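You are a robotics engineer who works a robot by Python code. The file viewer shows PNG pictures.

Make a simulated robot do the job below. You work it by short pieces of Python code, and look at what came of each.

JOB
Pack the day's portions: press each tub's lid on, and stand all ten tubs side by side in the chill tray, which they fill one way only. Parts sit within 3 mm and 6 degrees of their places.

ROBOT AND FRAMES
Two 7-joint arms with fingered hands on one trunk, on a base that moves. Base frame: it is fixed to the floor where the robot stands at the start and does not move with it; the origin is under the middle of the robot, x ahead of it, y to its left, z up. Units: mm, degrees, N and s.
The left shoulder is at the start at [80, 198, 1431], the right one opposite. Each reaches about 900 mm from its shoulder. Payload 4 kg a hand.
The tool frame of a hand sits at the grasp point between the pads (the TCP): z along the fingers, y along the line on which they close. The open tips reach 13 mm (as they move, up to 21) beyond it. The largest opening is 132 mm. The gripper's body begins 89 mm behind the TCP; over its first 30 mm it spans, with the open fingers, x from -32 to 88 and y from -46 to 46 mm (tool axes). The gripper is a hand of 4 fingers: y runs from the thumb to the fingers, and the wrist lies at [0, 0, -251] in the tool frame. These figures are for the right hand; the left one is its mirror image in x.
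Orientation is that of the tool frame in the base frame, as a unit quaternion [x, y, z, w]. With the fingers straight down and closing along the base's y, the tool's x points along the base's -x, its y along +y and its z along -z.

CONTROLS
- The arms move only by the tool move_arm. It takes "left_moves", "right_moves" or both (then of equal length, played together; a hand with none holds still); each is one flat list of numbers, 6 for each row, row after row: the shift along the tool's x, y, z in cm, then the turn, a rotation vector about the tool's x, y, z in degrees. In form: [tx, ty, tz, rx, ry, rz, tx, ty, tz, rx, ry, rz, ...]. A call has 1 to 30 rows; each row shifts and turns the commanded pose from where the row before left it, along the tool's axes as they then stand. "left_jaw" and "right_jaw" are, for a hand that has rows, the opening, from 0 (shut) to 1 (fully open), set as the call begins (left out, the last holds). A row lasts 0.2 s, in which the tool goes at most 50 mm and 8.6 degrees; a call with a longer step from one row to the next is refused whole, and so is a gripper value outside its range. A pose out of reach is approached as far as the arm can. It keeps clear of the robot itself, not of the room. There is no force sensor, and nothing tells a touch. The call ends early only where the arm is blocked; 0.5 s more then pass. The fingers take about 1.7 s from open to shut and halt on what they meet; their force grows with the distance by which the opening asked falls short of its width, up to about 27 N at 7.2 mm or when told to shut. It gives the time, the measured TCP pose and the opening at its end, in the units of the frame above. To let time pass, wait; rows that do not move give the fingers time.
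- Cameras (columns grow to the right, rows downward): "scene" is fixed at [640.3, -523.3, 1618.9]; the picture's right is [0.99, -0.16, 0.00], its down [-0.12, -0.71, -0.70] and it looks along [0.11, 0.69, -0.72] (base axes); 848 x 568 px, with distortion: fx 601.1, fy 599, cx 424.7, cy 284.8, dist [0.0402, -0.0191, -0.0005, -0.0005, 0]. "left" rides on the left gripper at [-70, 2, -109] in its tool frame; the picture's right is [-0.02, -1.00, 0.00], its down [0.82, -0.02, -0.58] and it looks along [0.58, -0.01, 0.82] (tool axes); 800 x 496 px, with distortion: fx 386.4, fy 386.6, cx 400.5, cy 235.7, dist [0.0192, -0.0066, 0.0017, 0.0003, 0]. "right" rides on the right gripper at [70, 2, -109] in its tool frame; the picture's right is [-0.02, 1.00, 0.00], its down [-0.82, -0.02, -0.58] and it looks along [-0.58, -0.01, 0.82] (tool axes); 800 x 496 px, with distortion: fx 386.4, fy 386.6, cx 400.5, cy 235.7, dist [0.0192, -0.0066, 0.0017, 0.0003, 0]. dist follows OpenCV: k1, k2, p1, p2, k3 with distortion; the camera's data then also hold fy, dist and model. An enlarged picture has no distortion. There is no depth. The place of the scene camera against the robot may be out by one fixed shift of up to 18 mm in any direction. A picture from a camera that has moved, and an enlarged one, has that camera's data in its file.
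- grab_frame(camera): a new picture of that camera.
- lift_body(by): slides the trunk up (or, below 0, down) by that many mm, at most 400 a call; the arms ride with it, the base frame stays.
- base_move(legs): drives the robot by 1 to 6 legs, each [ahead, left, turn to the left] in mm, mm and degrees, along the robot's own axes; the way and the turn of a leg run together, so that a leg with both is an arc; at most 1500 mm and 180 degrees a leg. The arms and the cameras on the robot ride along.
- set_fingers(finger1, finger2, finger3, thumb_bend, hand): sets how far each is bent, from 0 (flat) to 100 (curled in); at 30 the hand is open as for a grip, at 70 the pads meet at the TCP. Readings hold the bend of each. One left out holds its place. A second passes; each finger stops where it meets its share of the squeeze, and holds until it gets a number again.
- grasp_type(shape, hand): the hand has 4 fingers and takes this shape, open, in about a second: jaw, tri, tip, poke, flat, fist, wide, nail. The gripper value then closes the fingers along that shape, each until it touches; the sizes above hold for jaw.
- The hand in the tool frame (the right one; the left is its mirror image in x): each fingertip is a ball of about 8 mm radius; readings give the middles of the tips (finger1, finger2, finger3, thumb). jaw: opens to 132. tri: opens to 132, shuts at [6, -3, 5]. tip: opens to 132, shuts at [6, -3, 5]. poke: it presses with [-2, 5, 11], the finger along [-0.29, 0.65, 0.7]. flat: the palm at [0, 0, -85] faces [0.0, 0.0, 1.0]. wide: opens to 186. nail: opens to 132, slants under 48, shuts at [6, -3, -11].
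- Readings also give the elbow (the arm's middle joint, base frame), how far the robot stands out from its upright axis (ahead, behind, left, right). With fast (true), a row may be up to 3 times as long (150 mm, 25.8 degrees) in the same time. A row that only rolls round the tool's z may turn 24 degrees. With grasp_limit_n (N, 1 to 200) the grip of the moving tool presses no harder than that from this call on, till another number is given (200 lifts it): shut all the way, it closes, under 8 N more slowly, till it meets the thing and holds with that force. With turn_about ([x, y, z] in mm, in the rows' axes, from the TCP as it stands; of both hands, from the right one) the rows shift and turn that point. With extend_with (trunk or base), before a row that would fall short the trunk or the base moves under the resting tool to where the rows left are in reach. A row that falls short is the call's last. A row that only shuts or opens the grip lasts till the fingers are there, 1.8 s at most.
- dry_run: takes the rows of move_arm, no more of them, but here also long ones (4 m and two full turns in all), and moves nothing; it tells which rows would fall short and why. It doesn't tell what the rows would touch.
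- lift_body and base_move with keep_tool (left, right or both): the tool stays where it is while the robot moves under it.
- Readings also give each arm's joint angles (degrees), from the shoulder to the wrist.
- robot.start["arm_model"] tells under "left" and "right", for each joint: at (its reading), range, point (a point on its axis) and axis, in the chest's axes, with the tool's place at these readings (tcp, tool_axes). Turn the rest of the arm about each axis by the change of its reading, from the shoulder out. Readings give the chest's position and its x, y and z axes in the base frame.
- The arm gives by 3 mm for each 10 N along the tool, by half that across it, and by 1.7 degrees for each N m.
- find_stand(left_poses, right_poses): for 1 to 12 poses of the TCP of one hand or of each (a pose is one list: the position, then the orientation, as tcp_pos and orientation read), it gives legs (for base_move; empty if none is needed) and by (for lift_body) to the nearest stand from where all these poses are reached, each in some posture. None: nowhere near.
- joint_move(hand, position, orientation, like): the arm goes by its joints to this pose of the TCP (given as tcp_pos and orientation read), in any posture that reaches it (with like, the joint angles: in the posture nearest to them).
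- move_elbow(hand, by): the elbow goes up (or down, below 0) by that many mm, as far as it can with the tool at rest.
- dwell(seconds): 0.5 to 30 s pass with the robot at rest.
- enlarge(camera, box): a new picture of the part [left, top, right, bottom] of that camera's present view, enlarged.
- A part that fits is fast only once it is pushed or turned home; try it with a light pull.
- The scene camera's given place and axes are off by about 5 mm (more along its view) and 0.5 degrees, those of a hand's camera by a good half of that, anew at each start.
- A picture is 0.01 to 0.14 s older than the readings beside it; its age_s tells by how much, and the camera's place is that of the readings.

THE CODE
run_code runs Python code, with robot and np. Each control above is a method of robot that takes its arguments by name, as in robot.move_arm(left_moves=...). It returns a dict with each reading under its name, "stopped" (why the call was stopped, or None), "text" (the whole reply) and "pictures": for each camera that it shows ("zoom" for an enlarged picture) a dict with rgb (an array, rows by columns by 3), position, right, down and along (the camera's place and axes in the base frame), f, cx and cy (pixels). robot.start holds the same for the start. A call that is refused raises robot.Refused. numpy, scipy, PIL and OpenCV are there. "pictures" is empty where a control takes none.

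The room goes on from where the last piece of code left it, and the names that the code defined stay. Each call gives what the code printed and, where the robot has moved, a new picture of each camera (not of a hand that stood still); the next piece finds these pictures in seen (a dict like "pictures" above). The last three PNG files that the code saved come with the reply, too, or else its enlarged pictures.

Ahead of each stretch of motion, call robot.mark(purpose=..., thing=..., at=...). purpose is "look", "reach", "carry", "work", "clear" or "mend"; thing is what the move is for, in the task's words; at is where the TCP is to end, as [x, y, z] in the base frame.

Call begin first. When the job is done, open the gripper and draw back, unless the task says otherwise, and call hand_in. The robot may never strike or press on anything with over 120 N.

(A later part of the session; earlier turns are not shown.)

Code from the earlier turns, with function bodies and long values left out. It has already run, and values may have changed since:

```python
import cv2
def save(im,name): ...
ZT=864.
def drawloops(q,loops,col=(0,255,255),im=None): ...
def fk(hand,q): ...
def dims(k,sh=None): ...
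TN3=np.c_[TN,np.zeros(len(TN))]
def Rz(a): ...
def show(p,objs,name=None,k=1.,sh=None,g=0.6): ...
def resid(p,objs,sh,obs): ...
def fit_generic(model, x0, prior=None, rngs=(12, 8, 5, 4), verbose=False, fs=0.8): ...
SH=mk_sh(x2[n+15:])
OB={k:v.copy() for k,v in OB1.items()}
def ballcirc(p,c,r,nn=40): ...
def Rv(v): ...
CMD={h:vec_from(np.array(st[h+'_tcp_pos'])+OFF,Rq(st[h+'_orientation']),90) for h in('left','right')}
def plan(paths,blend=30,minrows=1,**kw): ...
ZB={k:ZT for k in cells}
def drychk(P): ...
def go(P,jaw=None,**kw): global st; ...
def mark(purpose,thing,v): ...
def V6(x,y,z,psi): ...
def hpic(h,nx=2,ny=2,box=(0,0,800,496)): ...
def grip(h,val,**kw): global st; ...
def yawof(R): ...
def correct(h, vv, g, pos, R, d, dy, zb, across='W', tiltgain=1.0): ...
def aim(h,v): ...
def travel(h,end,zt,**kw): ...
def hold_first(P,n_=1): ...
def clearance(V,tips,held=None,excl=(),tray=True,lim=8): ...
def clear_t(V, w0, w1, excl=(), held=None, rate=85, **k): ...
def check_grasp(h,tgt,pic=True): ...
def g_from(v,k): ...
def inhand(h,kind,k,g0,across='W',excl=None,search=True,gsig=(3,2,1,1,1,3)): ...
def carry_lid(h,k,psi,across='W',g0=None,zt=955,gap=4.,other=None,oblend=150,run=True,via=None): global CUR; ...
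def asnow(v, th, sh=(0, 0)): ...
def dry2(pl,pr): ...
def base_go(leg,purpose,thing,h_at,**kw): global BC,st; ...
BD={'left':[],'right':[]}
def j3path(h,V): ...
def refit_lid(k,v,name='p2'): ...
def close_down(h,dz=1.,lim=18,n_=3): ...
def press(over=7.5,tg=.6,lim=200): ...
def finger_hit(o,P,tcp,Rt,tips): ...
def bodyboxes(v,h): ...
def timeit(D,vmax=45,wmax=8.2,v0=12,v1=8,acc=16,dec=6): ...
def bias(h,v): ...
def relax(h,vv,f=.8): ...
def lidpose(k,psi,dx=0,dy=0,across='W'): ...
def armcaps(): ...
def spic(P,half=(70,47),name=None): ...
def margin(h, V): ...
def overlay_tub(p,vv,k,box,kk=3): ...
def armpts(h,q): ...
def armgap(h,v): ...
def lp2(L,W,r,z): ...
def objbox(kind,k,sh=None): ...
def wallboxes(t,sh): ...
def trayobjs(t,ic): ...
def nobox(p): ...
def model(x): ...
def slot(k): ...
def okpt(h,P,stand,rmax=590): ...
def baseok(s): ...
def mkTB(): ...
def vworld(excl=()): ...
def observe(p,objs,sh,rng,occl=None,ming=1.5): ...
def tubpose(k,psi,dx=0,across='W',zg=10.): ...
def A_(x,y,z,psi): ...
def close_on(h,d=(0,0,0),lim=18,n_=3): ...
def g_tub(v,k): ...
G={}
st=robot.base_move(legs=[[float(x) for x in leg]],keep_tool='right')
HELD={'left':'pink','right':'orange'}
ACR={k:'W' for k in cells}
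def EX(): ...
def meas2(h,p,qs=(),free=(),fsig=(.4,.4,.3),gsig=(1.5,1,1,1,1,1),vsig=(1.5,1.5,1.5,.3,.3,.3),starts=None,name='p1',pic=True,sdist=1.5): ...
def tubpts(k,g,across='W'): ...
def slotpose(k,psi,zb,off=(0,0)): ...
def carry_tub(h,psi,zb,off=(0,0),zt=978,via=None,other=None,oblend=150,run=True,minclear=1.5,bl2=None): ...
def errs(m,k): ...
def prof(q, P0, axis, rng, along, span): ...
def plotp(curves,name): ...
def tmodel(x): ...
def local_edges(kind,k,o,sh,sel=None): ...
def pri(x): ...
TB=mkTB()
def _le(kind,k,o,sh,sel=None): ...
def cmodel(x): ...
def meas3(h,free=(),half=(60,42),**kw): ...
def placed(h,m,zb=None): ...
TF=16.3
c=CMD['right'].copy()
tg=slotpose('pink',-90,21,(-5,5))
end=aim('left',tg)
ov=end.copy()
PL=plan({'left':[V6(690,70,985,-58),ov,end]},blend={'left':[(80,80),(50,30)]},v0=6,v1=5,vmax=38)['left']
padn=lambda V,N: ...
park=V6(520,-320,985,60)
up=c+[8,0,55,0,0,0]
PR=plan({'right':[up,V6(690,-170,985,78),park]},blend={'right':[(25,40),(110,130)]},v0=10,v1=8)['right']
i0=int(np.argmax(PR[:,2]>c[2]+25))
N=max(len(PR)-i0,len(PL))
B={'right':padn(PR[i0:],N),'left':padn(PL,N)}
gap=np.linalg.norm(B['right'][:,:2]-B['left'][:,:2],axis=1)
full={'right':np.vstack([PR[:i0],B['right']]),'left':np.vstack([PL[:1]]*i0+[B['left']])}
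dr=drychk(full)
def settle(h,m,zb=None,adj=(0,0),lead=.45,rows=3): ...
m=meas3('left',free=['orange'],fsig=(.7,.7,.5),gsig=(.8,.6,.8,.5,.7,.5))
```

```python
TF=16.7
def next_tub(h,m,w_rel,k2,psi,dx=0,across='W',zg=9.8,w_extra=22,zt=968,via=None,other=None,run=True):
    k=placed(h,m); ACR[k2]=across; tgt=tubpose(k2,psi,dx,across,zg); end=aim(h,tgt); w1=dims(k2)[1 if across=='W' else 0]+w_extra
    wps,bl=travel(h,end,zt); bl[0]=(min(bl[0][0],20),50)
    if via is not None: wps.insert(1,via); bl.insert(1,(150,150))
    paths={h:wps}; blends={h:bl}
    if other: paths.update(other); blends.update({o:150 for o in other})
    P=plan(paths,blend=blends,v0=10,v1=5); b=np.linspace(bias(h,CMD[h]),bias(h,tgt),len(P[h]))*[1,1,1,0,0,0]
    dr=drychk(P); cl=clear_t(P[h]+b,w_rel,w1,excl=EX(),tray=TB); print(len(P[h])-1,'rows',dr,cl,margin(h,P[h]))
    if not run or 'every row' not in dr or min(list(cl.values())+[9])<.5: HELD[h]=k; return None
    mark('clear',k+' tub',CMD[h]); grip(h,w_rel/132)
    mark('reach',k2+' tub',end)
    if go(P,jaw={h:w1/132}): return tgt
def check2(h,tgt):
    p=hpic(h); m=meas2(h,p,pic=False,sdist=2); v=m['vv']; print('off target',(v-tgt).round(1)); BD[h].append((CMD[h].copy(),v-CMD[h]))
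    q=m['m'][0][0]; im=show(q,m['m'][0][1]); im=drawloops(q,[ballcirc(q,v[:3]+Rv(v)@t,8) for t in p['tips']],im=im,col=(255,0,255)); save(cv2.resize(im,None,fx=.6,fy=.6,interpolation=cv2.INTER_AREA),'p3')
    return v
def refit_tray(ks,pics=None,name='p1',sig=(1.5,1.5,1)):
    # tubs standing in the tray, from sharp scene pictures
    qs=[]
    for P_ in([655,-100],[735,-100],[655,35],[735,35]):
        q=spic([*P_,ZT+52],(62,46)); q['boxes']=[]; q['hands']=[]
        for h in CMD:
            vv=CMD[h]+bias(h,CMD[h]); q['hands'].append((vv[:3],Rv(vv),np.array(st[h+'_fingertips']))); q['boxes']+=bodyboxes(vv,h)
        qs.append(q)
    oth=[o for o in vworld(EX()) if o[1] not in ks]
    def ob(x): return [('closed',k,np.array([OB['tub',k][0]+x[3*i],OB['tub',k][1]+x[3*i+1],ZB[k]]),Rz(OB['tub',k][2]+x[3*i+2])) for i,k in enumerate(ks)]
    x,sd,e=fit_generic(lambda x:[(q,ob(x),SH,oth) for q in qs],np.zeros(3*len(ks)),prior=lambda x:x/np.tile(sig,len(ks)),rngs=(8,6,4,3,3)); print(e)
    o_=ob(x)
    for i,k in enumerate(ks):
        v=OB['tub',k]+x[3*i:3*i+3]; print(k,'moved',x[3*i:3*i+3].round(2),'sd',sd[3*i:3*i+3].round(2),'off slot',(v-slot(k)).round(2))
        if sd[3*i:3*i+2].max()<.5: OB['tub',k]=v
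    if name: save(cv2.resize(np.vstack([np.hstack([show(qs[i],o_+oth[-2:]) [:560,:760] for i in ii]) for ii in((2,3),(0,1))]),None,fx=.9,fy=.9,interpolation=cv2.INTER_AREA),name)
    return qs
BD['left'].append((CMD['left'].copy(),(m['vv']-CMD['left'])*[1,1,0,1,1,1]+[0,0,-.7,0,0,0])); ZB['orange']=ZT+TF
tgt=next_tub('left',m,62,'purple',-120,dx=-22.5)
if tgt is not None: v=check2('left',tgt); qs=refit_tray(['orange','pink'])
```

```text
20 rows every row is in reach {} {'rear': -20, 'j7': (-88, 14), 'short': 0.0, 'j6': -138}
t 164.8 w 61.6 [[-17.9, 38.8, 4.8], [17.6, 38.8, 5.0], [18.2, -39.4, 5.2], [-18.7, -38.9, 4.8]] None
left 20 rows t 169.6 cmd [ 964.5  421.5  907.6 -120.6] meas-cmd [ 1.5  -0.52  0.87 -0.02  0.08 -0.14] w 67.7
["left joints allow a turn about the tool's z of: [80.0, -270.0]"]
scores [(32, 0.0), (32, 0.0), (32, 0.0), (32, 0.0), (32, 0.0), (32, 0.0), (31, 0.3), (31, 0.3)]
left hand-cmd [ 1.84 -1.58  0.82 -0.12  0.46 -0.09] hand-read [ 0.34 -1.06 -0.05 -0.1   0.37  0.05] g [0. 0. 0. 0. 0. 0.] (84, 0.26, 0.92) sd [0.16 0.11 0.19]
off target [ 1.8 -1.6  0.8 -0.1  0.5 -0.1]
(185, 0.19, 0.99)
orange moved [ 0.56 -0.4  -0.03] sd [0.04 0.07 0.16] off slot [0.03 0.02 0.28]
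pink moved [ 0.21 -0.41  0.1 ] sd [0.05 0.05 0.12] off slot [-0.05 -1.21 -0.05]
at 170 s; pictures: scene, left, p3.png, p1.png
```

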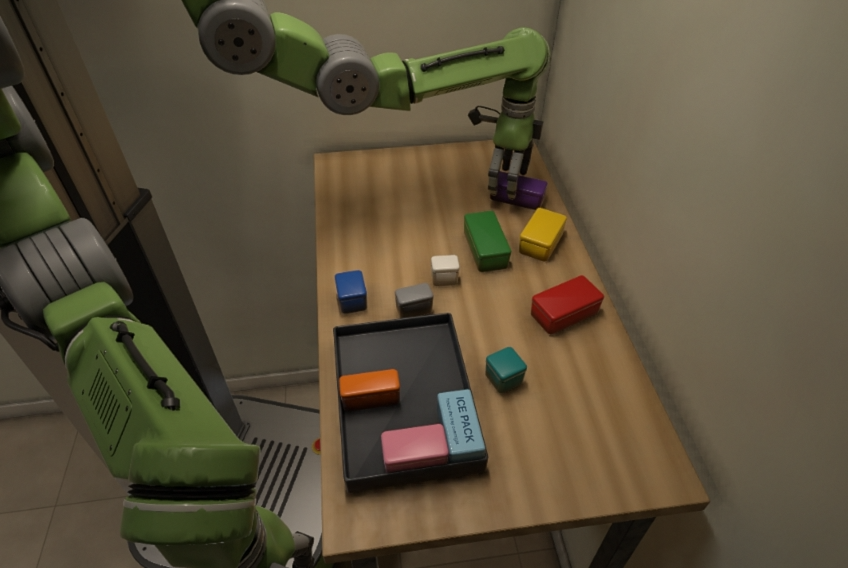

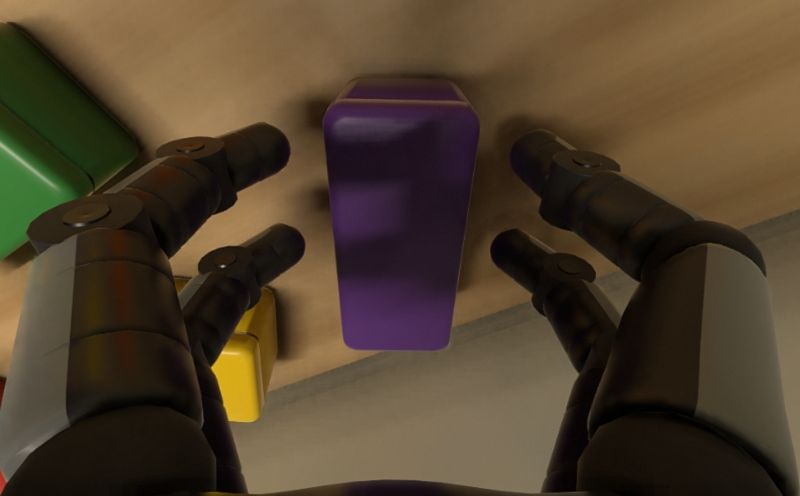

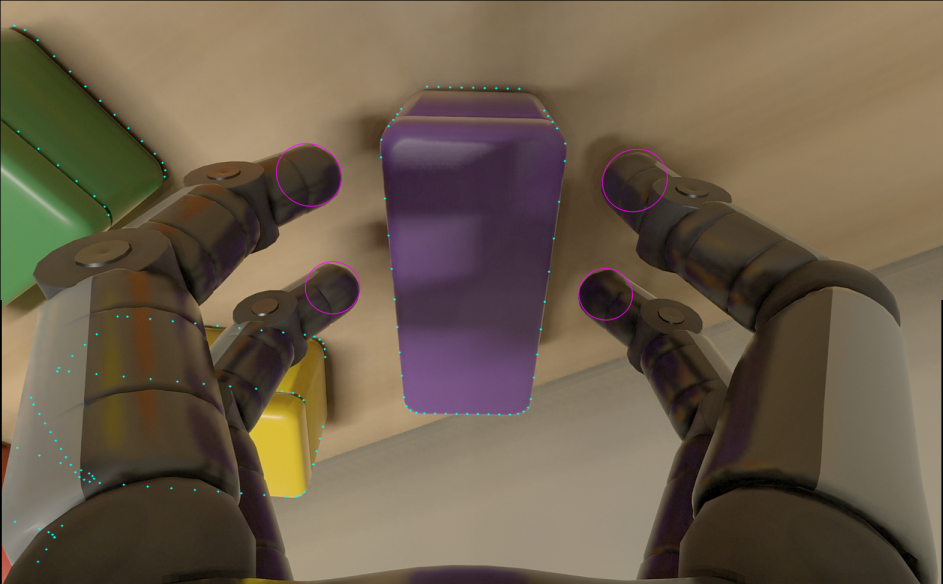

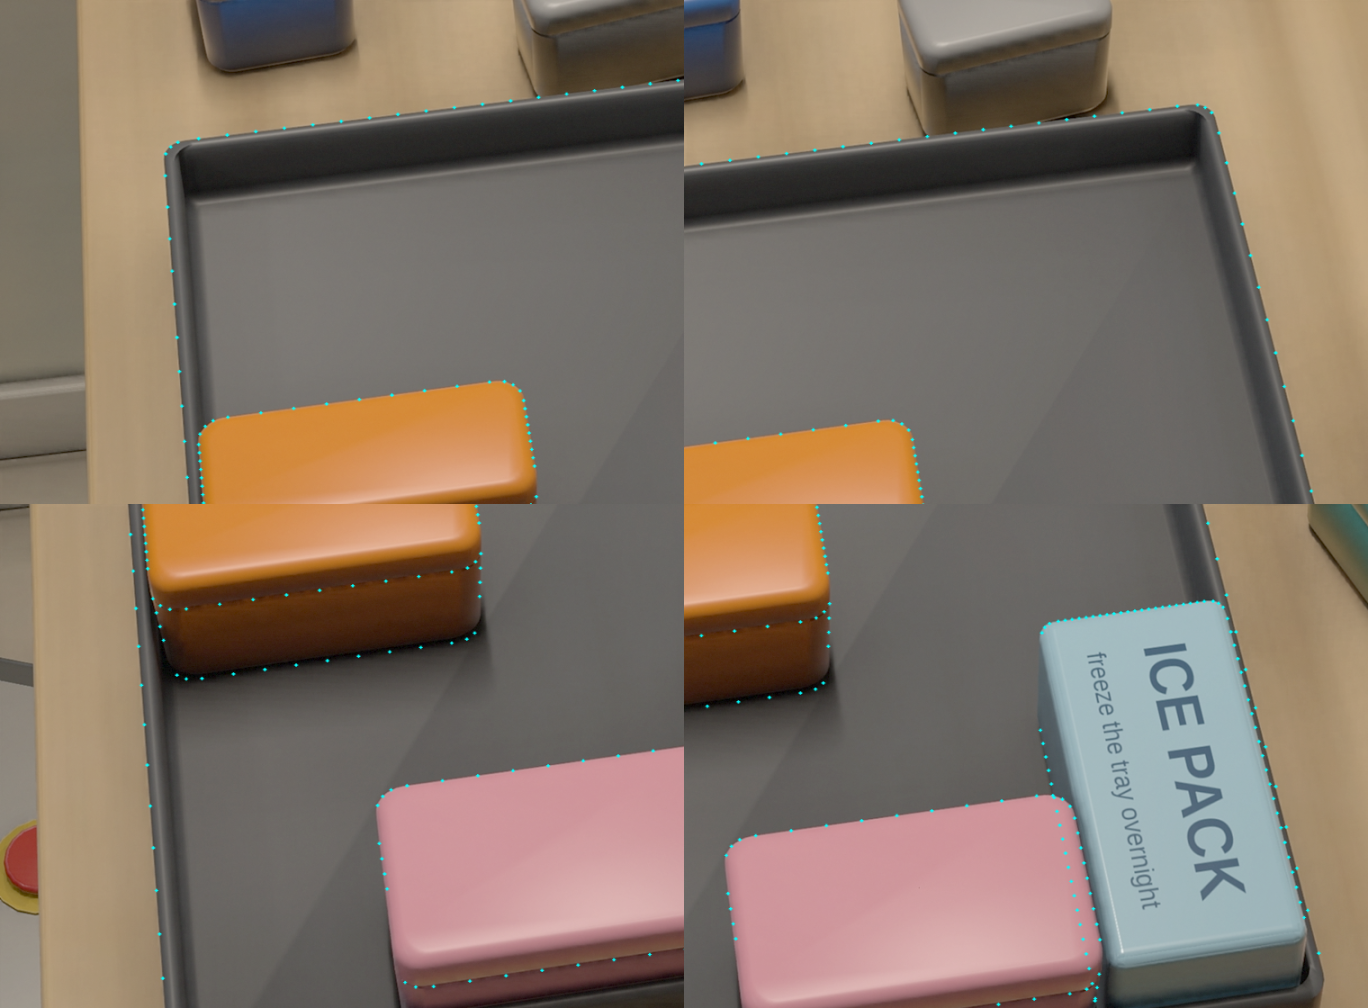

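```python
def take(h,k,v,tgt,gain=.7,lim=20):
    d=(tgt-v)[:3]*gain; close_on(h,d,lim=lim); vv=v.copy(); vv[:3]+=(tgt-v)[:3]*min(1,gain+.2)
    g=g_tub(vv,k); g[1]=0 if h=='left' else 1.; G[k]=g; HELD[h]=k; w=dims(k)[1 if ACR[k]=='W' else 0]; print('g',g.round(1))
    return w-7<st[h+'_gripper_width']<w+1
if take('left','purple',v,tgt):
    if carry_tub('left',-180,64,zt=988,bl2=(50,10)):
        m=meas3('left',gsig=(1.5,.8,1.2,.6,1.,.8),vsig=(2,2,2,.4,.3,.3),sdist=2)
```

```text
left 4 rows t 170.9 cmd [ 963.2  422.6  907.1 -120.6] meas-cmd [ 0.79 -1.44  1.55 -0.02  0.08 -0.14] w 42.6
["left joints allow a turn about the tool's z of: [80.0, -270.0]"]
[[-17.9, 31.0, 6.1], [17.9, 29.7, 6.0], [18.8, -30.0, 6.0], [-18.0, -28.7, 4.9]]
g [22.4  0.  43.6  0.   0.   0. ]
20 rows; every row is in reach {('h', ('closed', 'pink')): 4.9, ('h', ('closed', 'orange')): 4.8} {'rear': -55, 'j7': (-89, -57), 'short': 0.0, 'j6': -142} armgap (216, array([ 626.,  -80., 1223.]), array([ 439., -188., 1218.]))
left 20 rows t 176.0 cmd [ 626.   -80.5  971.8 -180.1] meas-cmd [-0.36 -1.08  0.4  -0.23  0.06  0.19] w 41.6
["left joints allow a turn about the tool's z of: [120.0, -240.0]"]
scores [(92, 0.0), (92, 0.0), (91, 0.0), (88, 0.3), (87, 0.2), (83, 0.5), (79, 1.7), (66, 2.3)]
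left hand-cmd [ 0.54 -0.26 -0.13 -0.31  0.26  0.  ] hand-read [ 0.89  0.82 -0.53 -0.08  0.19 -0.19] g [22.21 -0.02 44.13 -0.09 -0.27 -0.37] (180, 0.25, 0.99) sd [0.08 0.12 0.2 ]
purple to go [-0.46  0.13] yaw -0.12 bottom 63.46 tilt [ 0.07 -0.46]
at 176 s; pictures: scene, left, p1.png, p2.png
```

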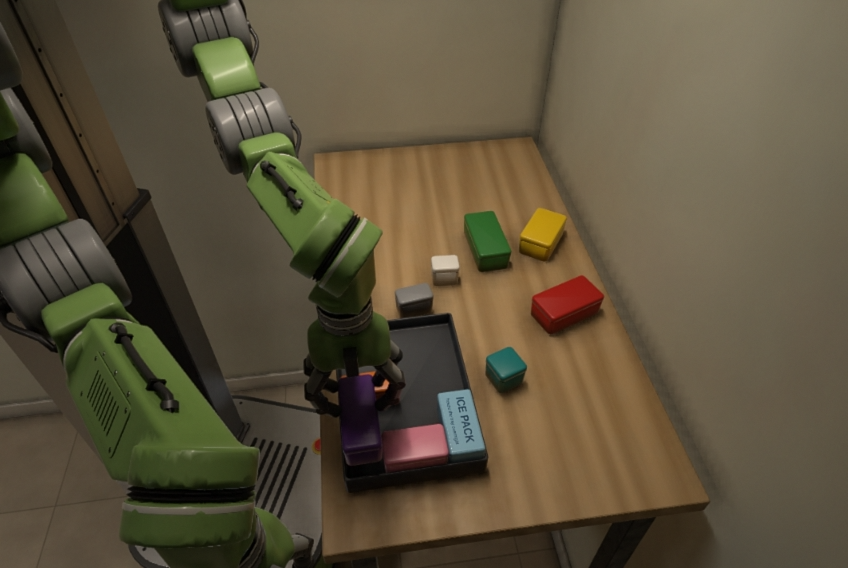

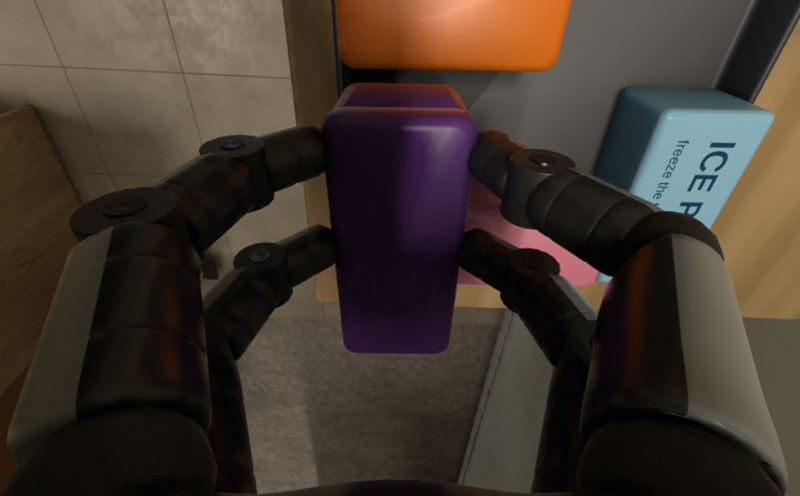

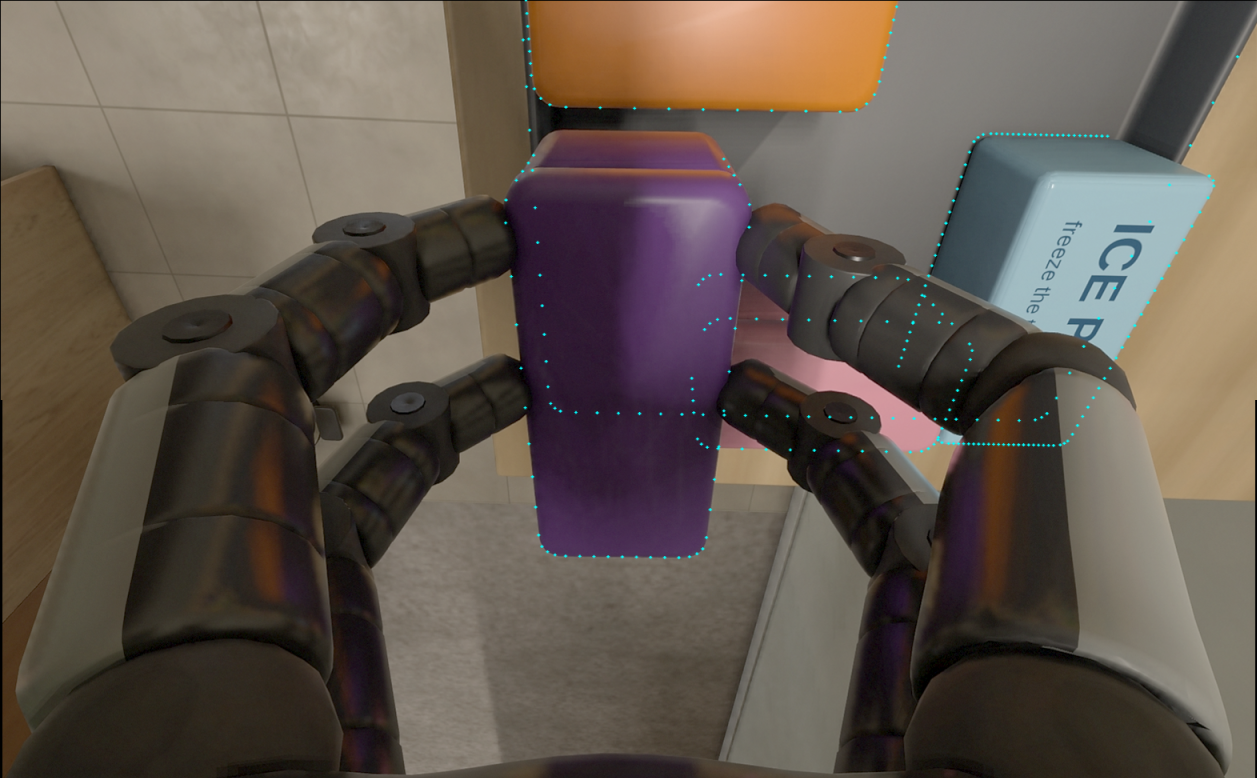

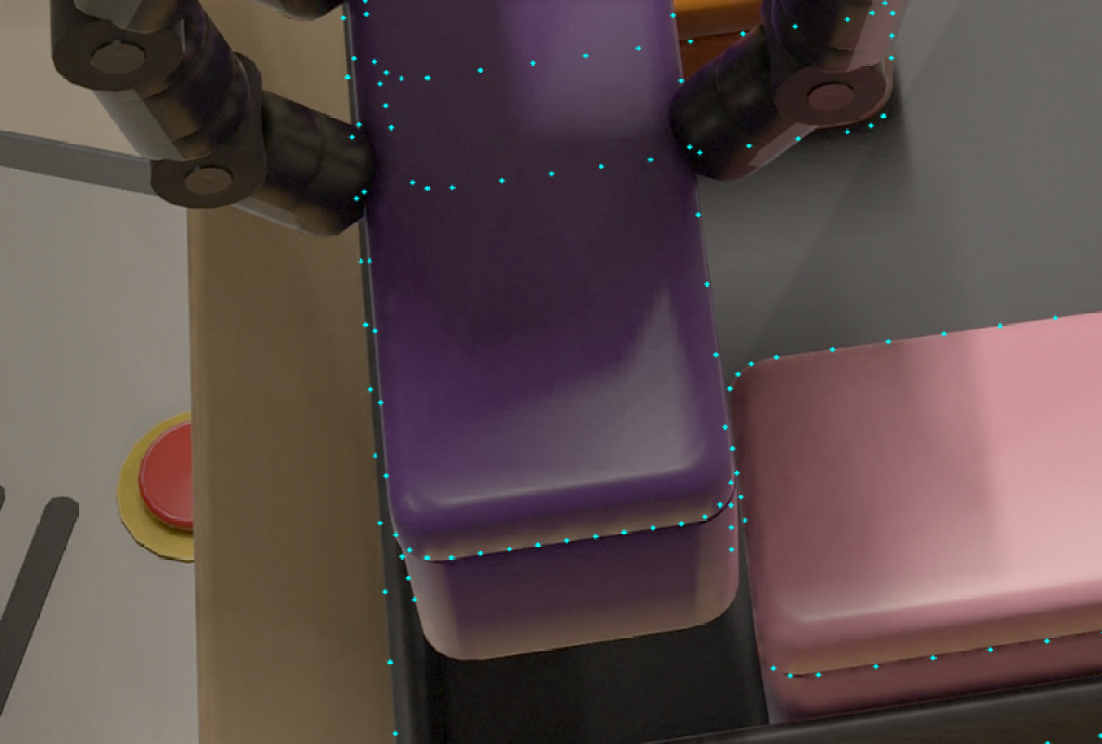

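```python
def insert(h,m,zb=None,adj=(0,0),rel=.5,vmax=14,tg=0.):
    zb=TF-.3 if zb is None else zb; k=HELD[h]; G[k]=m['g'].copy(); r=relax(h,m['vv'],rel); BD[h].append((CMD[h].copy(),m['vv']-CMD[h]))
    end=correct(h,m['vv'],m['g'],m['pos'],m['R'],m['d']+adj,m['dy'],ZT+zb,ACR[k],tiltgain=tg)-r; c=CMD[h].copy()
    mid=end.copy(); mid[2]=c[2]-2.; P=plan({h:[mid,end]},blend=1.5,v0=4,v1=4,vmax=vmax,acc=5,dec=3)
    b=m['vv']-c+r; print('move',(end-c).round(2),clearance(P[h][1:]+b,st[h+'_fingertips'],tubpts(k,G[k],ACR[k]),excl=EX(),tray=TB,lim=6))
    mark('carry',k+' tub',end); return go(P)
insert('left',m,adj=(.25,.25))
m=meas3('left',free=['orange','pink'],fsig=(.3,.3,.2),gsig=(.8,.6,.8,.5,.7,.5))
```

```text
move [  0.09   0.16 -47.05  -0.12   0.     0.  ] {('f', ('closed', 'pink')): 3.9, ('h', ('closed', 'pink')): 1.4, ('h', ('closed', 'orange')): 1.7, ('h', 'wall1'): 1.3, ('h', 'wall3'): 1.2}
left 6 rows t 177.5 cmd [ 626.   -80.4  924.8 -180.2] meas-cmd [-0.15 -0.14  0.85 -0.12  0.23  0.19] w 41.6
["left joints allow a turn about the tool's z of: [110.0, -250.0]"]
scores [(80, 0.0), (79, 0.0), (79, 0.0), (78, 1.0), (78, 0.1), (78, 0.2), (77, 0.4), (68, 1.5)]
left hand-cmd [0.1  1.33 1.41 0.11 0.33 0.17] hand-read [ 0.25  1.47  0.56  0.22  0.1  -0.01] g [22.21 -0.04 43.91 -0.09 -0.89 -0.35] (163, 0.28, 0.96) sd [0.1  0.2  0.14]
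    pink [0.07 0.05 0.  ] [0.14 0.09 0.17]
    orange [-0.47  0.45  0.13] [0.14 0.17 0.12]
purple to go [-0.12 -1.67] yaw -0.4 bottom 18.16 tilt [ 0.24 -1.15]
at 178 s; pictures: scene, left, p1.png, p2.png
```

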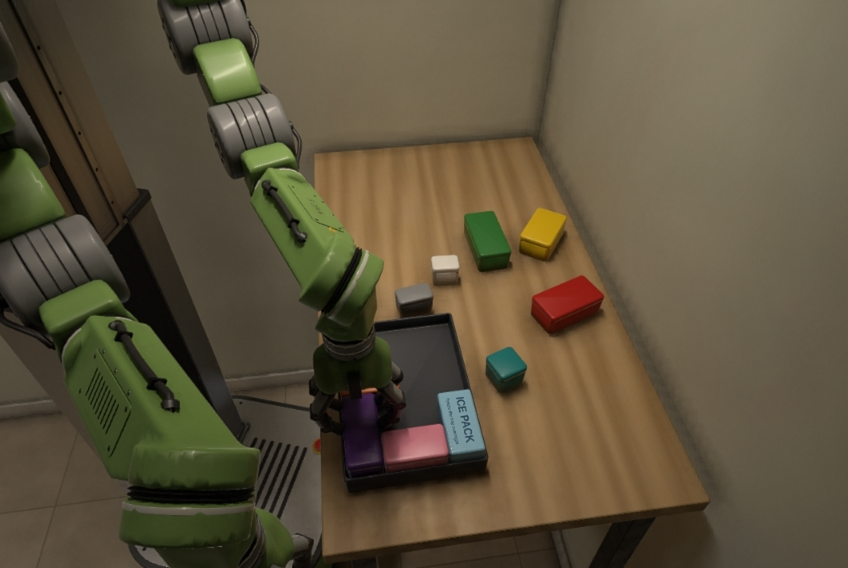

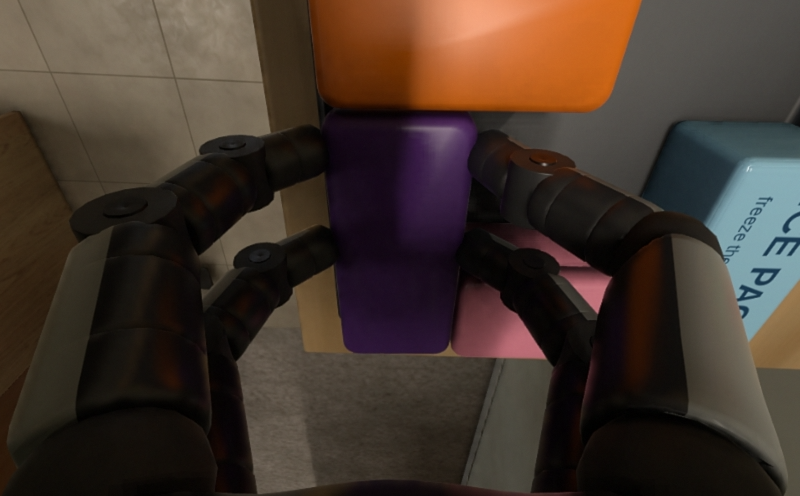

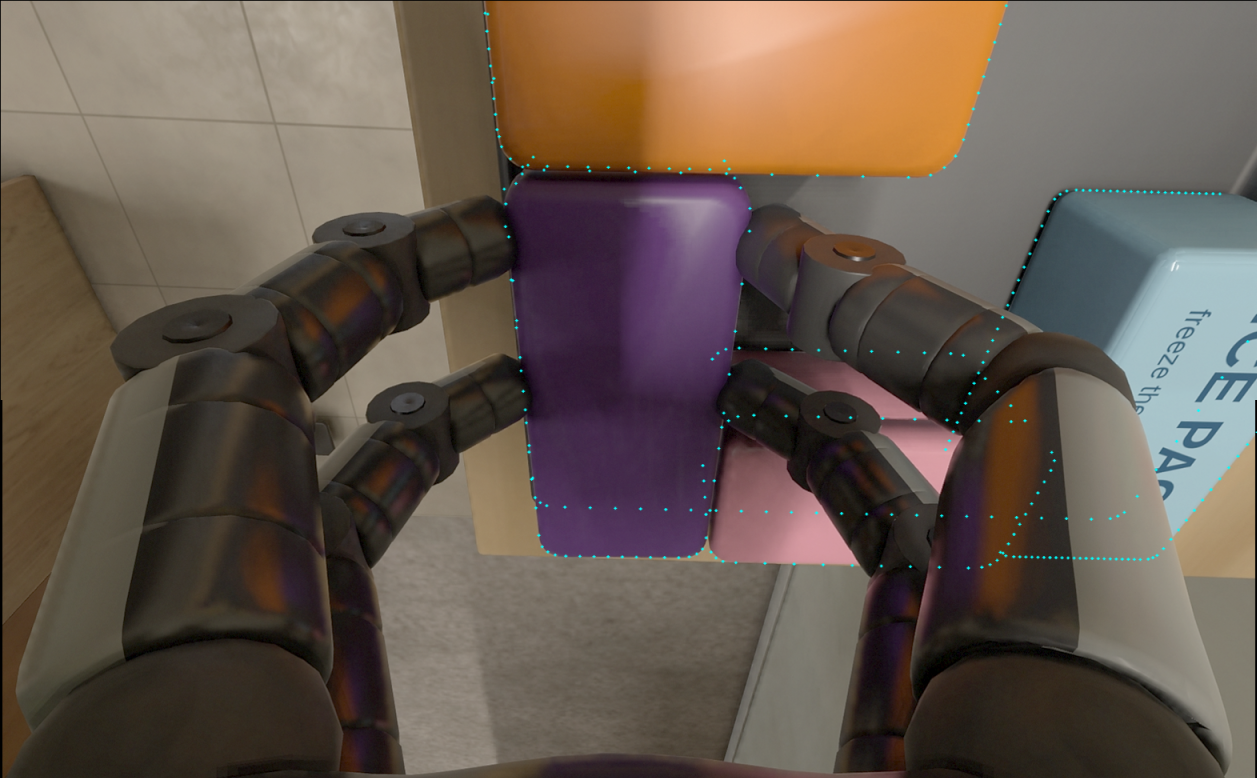

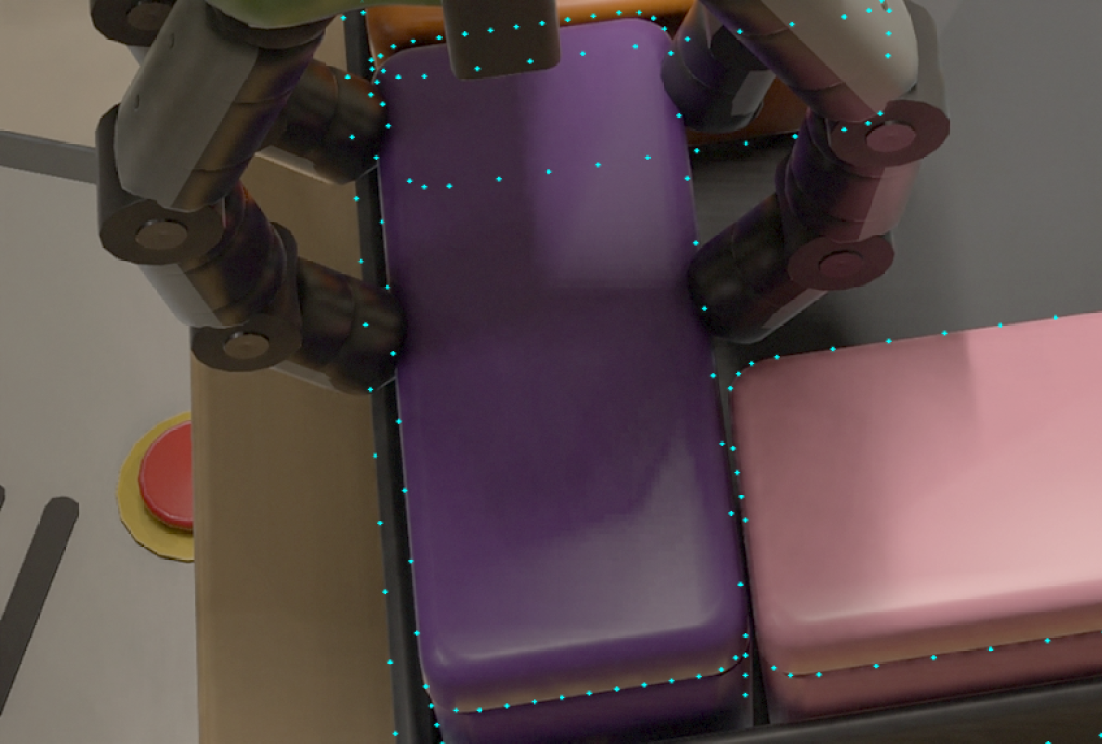

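```python
def nudge(h,m,d):
    c=CMD[h].copy(); e=c+[*d,0,0,0][:6]; mark('carry',HELD[h]+' tub',e); go({h:np.array([c,e])}); m['pos']=m['pos']+np.array(d[:3])*[1,1,0]
nudge('left',m,(0,-1.1,-1.3))
m['pos'][1]-=.4
tgt=next_tub('left',m,60,'red',-70,dx=-3,zt=966)
if tgt is not None: v=check2('left',tgt); qs=refit_tray(['orange','pink','purple'])
```

```text
left 1 rows t 178.2 cmd [ 626.   -81.5  923.5 -180.2] meas-cmd [-0.15 -1.14  0.25 -0.12  0.06  0.02] w 41.6
["left joints allow a turn about the tool's z of: [110.0, -250.0]"]
20 rows every row is in reach {('f', ('closed', 'pink')): 3.1, ('f', ('closed', 'orange')): 7.4} {'rear': -2, 'j7': (-69, -10), 'short': 0.0, 'j6': -126}
t 179.4 w 59.8 [[-18.0, 37.2, 5.4], [17.9, 37.6, 5.5], [18.3, -38.1, 4.7], [-17.7, -37.9, 4.7]] None
left 20 rows t 183.8 cmd [975.6  95.6 907.6 -70.5] meas-cmd [-0.82  0.2   0.07 -0.2  -0.05 -0.24] w 78.1
["left joints allow a turn about the tool's z of: [160.0, -190.0]"]
scores [(30, 0.0), (29, 0.2), (29, 0.2), (29, 0.2), (28, 0.2), (28, 0.2), (27, 0.2), (13, 1.3)]
left hand-cmd [-1.11  0.8   0.94 -0.14 -0.02  0.02] hand-read [-0.29  0.59  0.88  0.06  0.04  0.27] g [0. 0. 0. 0. 0. 0.] (62, 0.3, 1.0) sd [0.12 0.06 0.12]
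off target [-1.2  0.8  1.  -0.1 -0.   0. ]
(213, 0.16, 0.98)
orange moved [ 0.01  0.   -0.01] sd [0.04 0.07 0.16] off slot [0.04 0.03 0.27]
pink moved [ 0.07 -0.01  0.04] sd [0.05 0.05 0.12] off slot [ 0.02 -1.21 -0.  ]
purple moved [ 0.38 -1.61 -0.1 ] sd [0.05 0.08 0.1 ] off slot [ 0.5  -1.44  0.3 ]
at 184 s; pictures: scene, left, p3.png, p1.png
```

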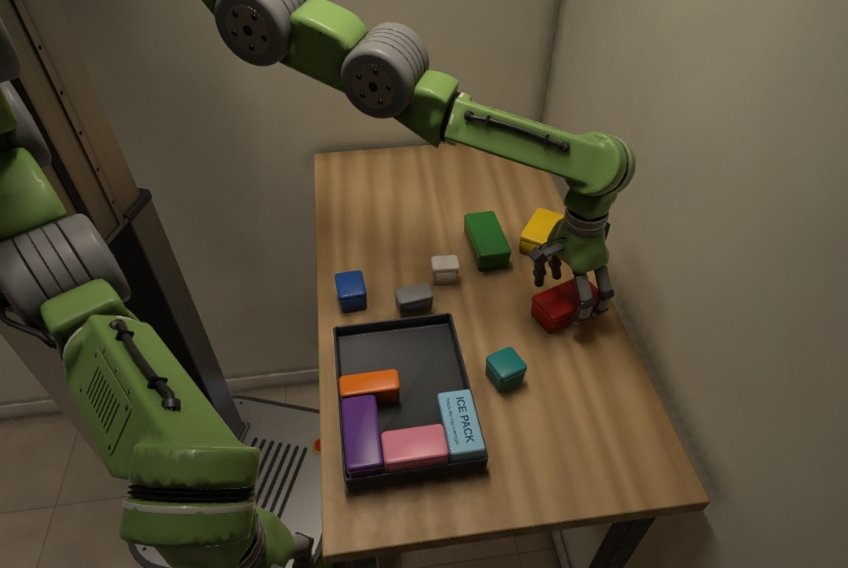

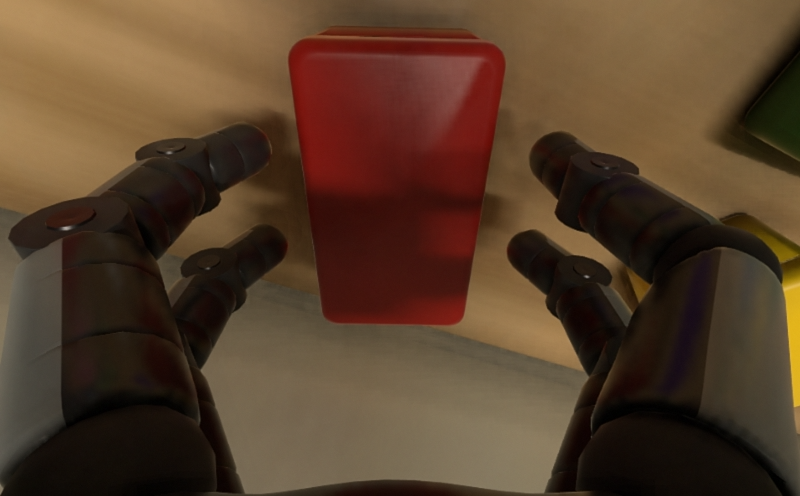

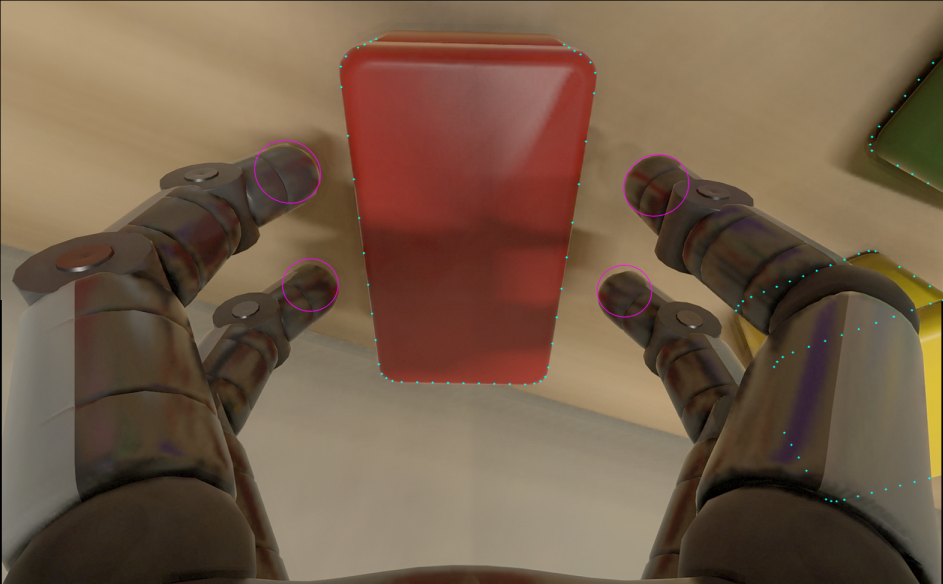

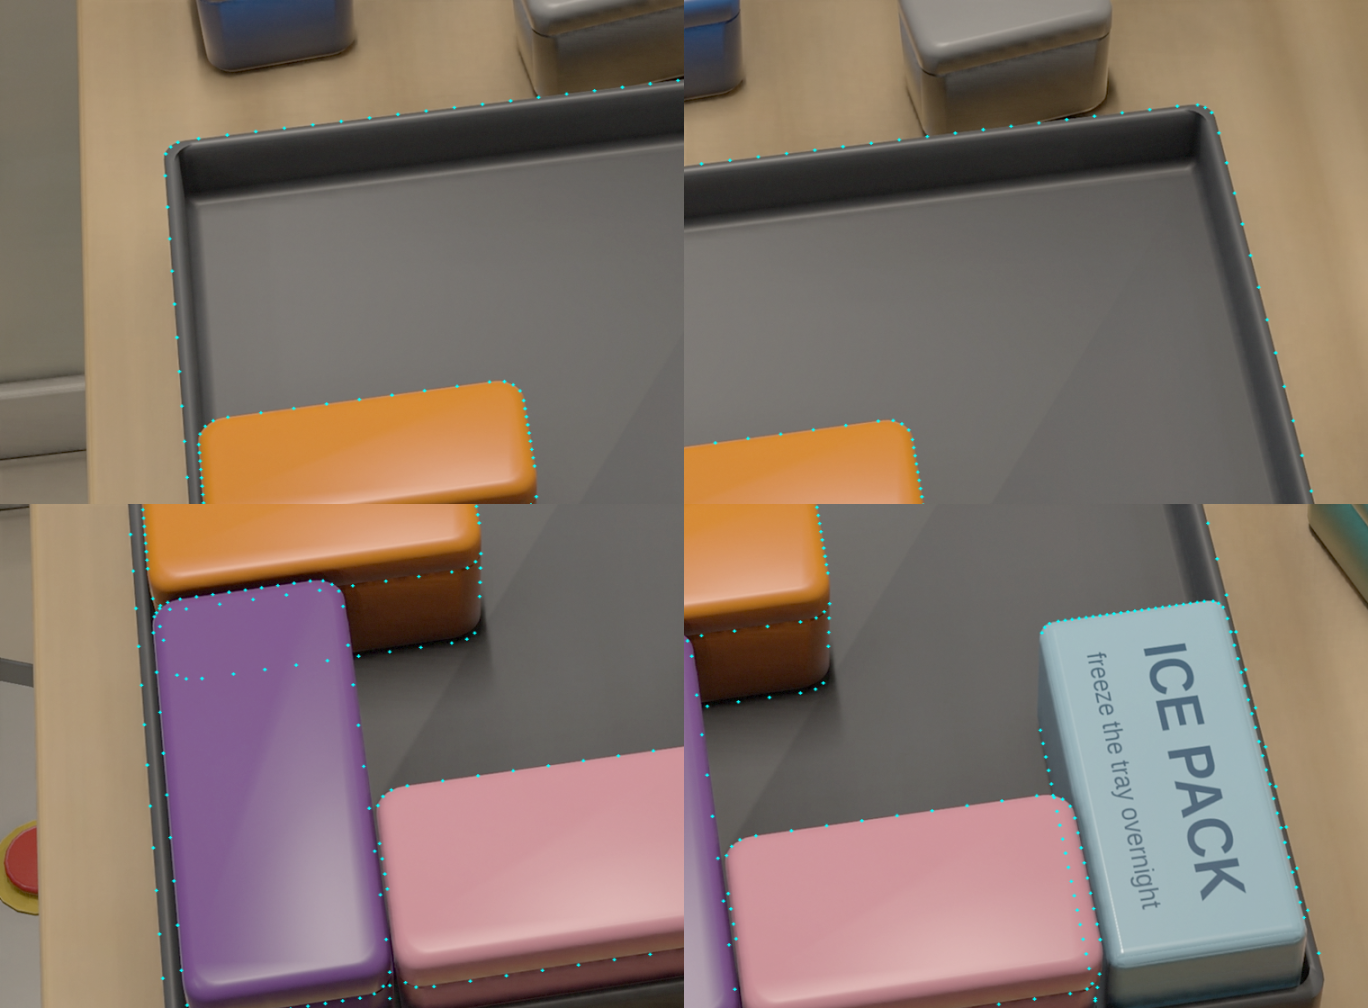

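```python
BD['left']=[b for b in BD['left']]
if take('left','red',v,tgt):
    if carry_tub('left',-180,64,zt=988,bl2=(50,10)):
        m=meas3('left',gsig=(1.5,.8,1.2,.6,.6,.8),vsig=(2,2,2,.4,.3,.3),sdist=2,half=(70,62))
```

```text
left 4 rows t 185.1 cmd [976.4  95.  907.  -70.5] meas-cmd [ 0.07 -1.24  0.74 -0.2  -0.05 -0.24] w 57.6
["left joints allow a turn about the tool's z of: [160.0, -190.0]"]
[[-18.4, 36.2, 5.3], [17.7, 36.1, 4.5], [18.7, -35.9, 5.0], [-18.9, -37.2, 5.2]]
g [ 3.1  0.  43.7  0.   0.   0. ]
20 rows; every row is in reach {('h', ('closed', 'orange')): 4.9} {'rear': -60, 'j7': (-66, -9), 'short': 0.0, 'j6': -136} armgap (287, array([ 632.,   45., 1205.]), array([ 383.,  -97., 1211.]))
left 20 rows t 189.5 cmd [ 632.3   44.3  971.8 -180.1] meas-cmd [-0.65  0.38  0.13  0.1   0.29 -0.07] w 52.8
["left joints allow a turn about the tool's z of: [130.0, -250.0]"]
scores [(182, 0.0), (180, 1.9), (179, 1.8), (179, 1.8), (179, 1.8), (179, 1.8), (179, 1.9), (175, 2.0)]
left hand-cmd [0.18 1.82 0.03 0.13 0.34 0.11] hand-read [ 0.83  1.44 -0.1   0.03  0.05  0.18] g [ 3.31  0.26 43.67 -0.29  0.12 -0.45] (333, 0.24, 0.98) sd [0.09 0.13 0.26]
red to go [ 0.18 -1.77] yaw -0.63 bottom 64.11 tilt [ 0.38 -0.18]
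at 190 s; pictures: scene, left, p1.png, p2.png
```

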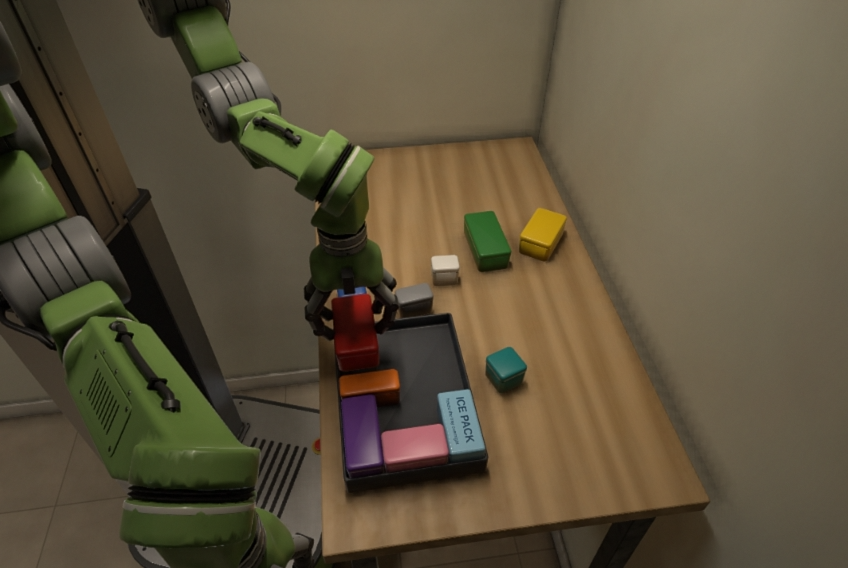

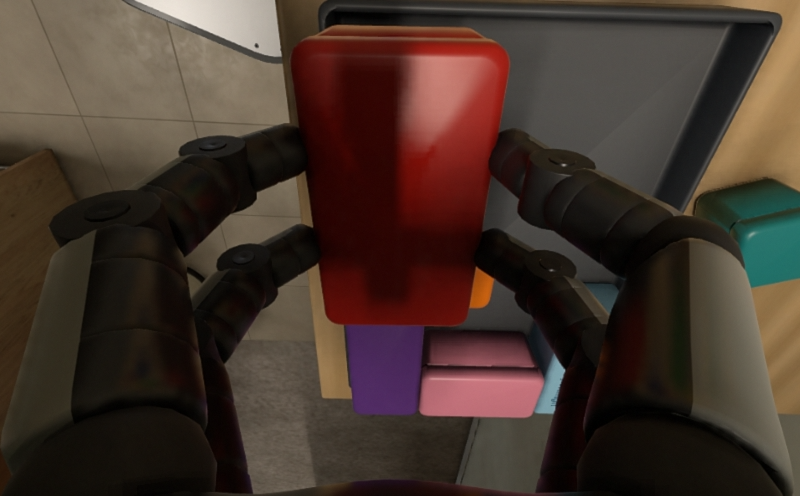

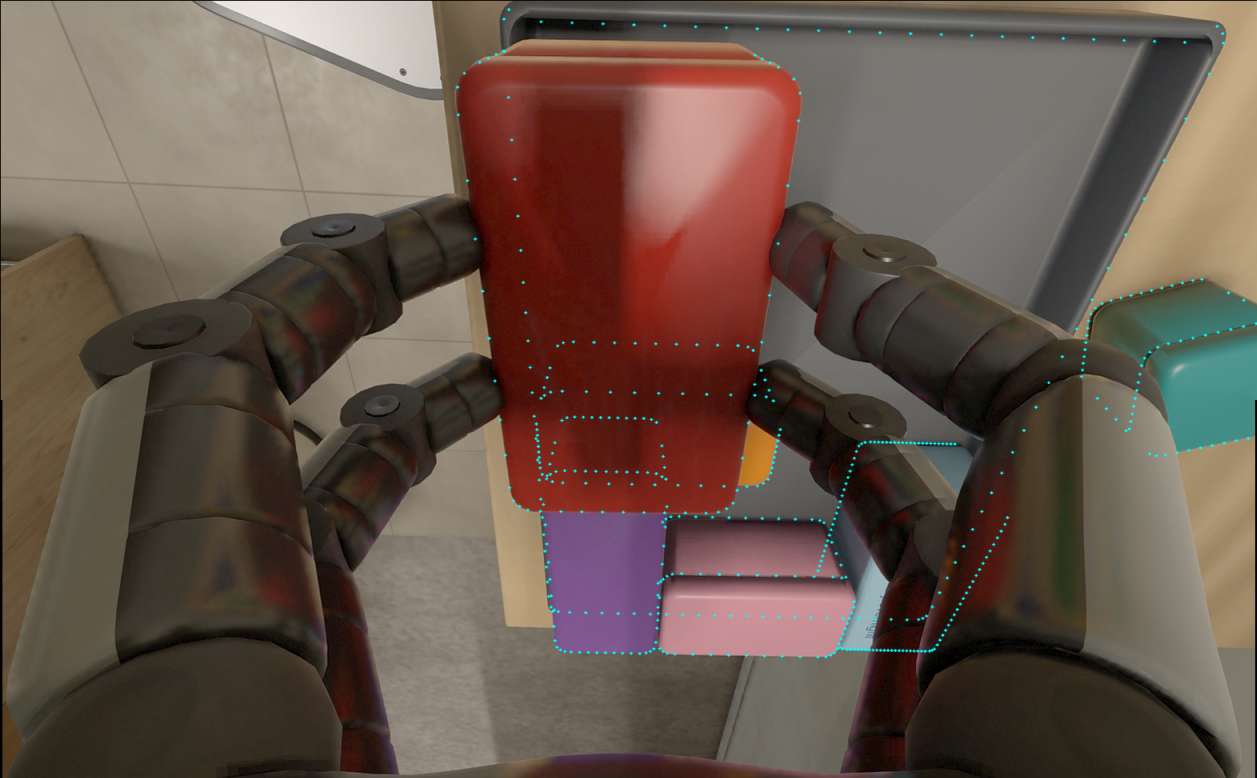

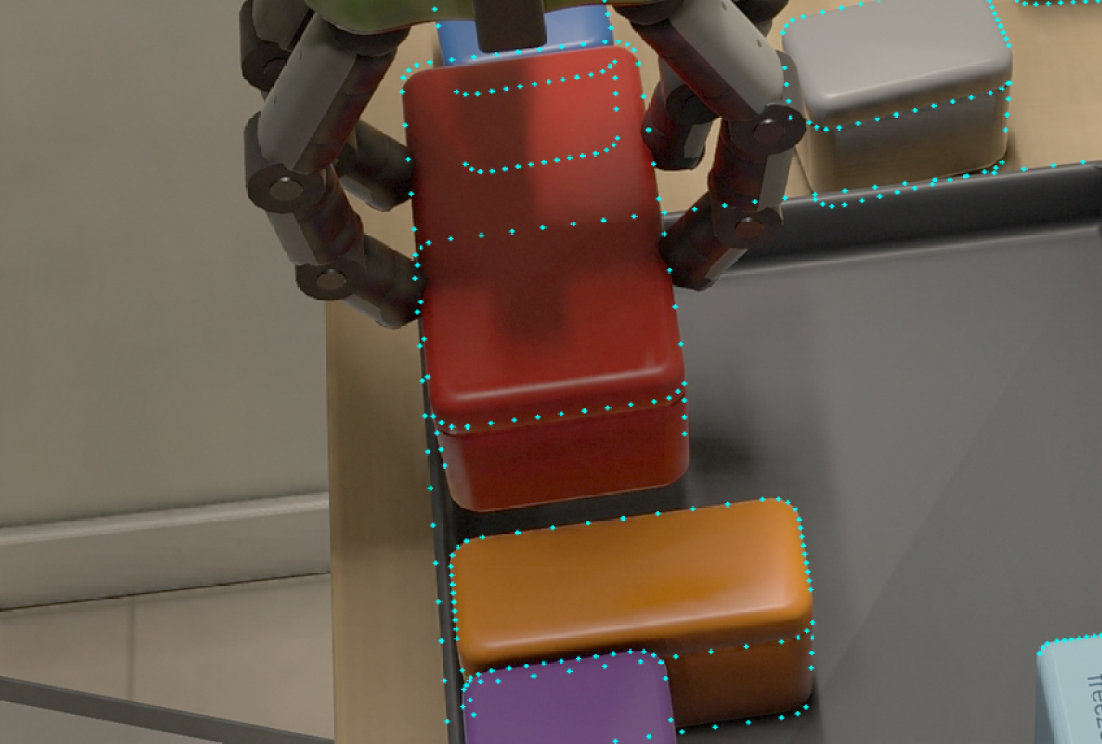

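```python
_le2=_le
def _le(kind,k,o,sh,sel=None):
    P,T,w=_le2(kind,k,o,sh)
    if kind=='closed':
        n=len(TN3); w=w.copy()
        if k in HELD.values(): w*=1.6
        elif ZB[k]>ZT+5: w[n:2*n]=0            # feet on the dark tray floor: only shadow edges
        else: w*=.6
    return P,T,w
def remeas(h,m0,**kw):
    m=meas2(h,m0['p'],m0['qs'],**kw); m['d'],m['dy']=errs(m,HELD[h])
    for pp,ob,sh,oc in m['m']:
        o_=observe(pp,ob,sh,5,oc); print([(oj[1],len(b[0]),float(np.median(np.abs(resid(pp,[oj],sh,[b])/np.maximum(b[3],.05))).round(2))) for oj,b in zip(ob,o_) if b is not None])
    return m
m=remeas('left',m,gsig=(1.5,.8,1.2,.6,.6,.8),vsig=(2,2,2,.4,.3,.3),sdist=2)
```

```text
scores [(201, 0.0), (201, 0.0), (201, 0.0), (201, 0.0), (200, 0.1), (200, 0.1), (200, 1.7), (197, 0.2)]
left hand-cmd [ 0.15  0.05 -0.08  0.24  0.56  0.09] hand-read [ 0.8  -0.34 -0.2   0.15  0.27  0.16] g [ 3.32  0.29 43.67 -0.32  0.12 -0.42] (315, 0.24, 0.96) sd [0.07 0.14 0.26]
red to go [ 0.22 -0.16] yaw -0.71 bottom 64.0 tilt [ 0.4  -0.39]
[('pink', 41, 0.39), ('purple', 31, 0.76), ('teal', 22, 1.51), ('orange', 8, 0.67), ('tray', 31, 0.5), ('red', 41, 0.31)]
[('gray', 21, 1.34), ('purple', 17, 0.12), ('orange', 43, 0.36), ('tray', 19, 0.38), ('ice', 6, 0.07), ('red', 32, 0.29)]
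at 190 s; pictures: p1.png, p2.png
```

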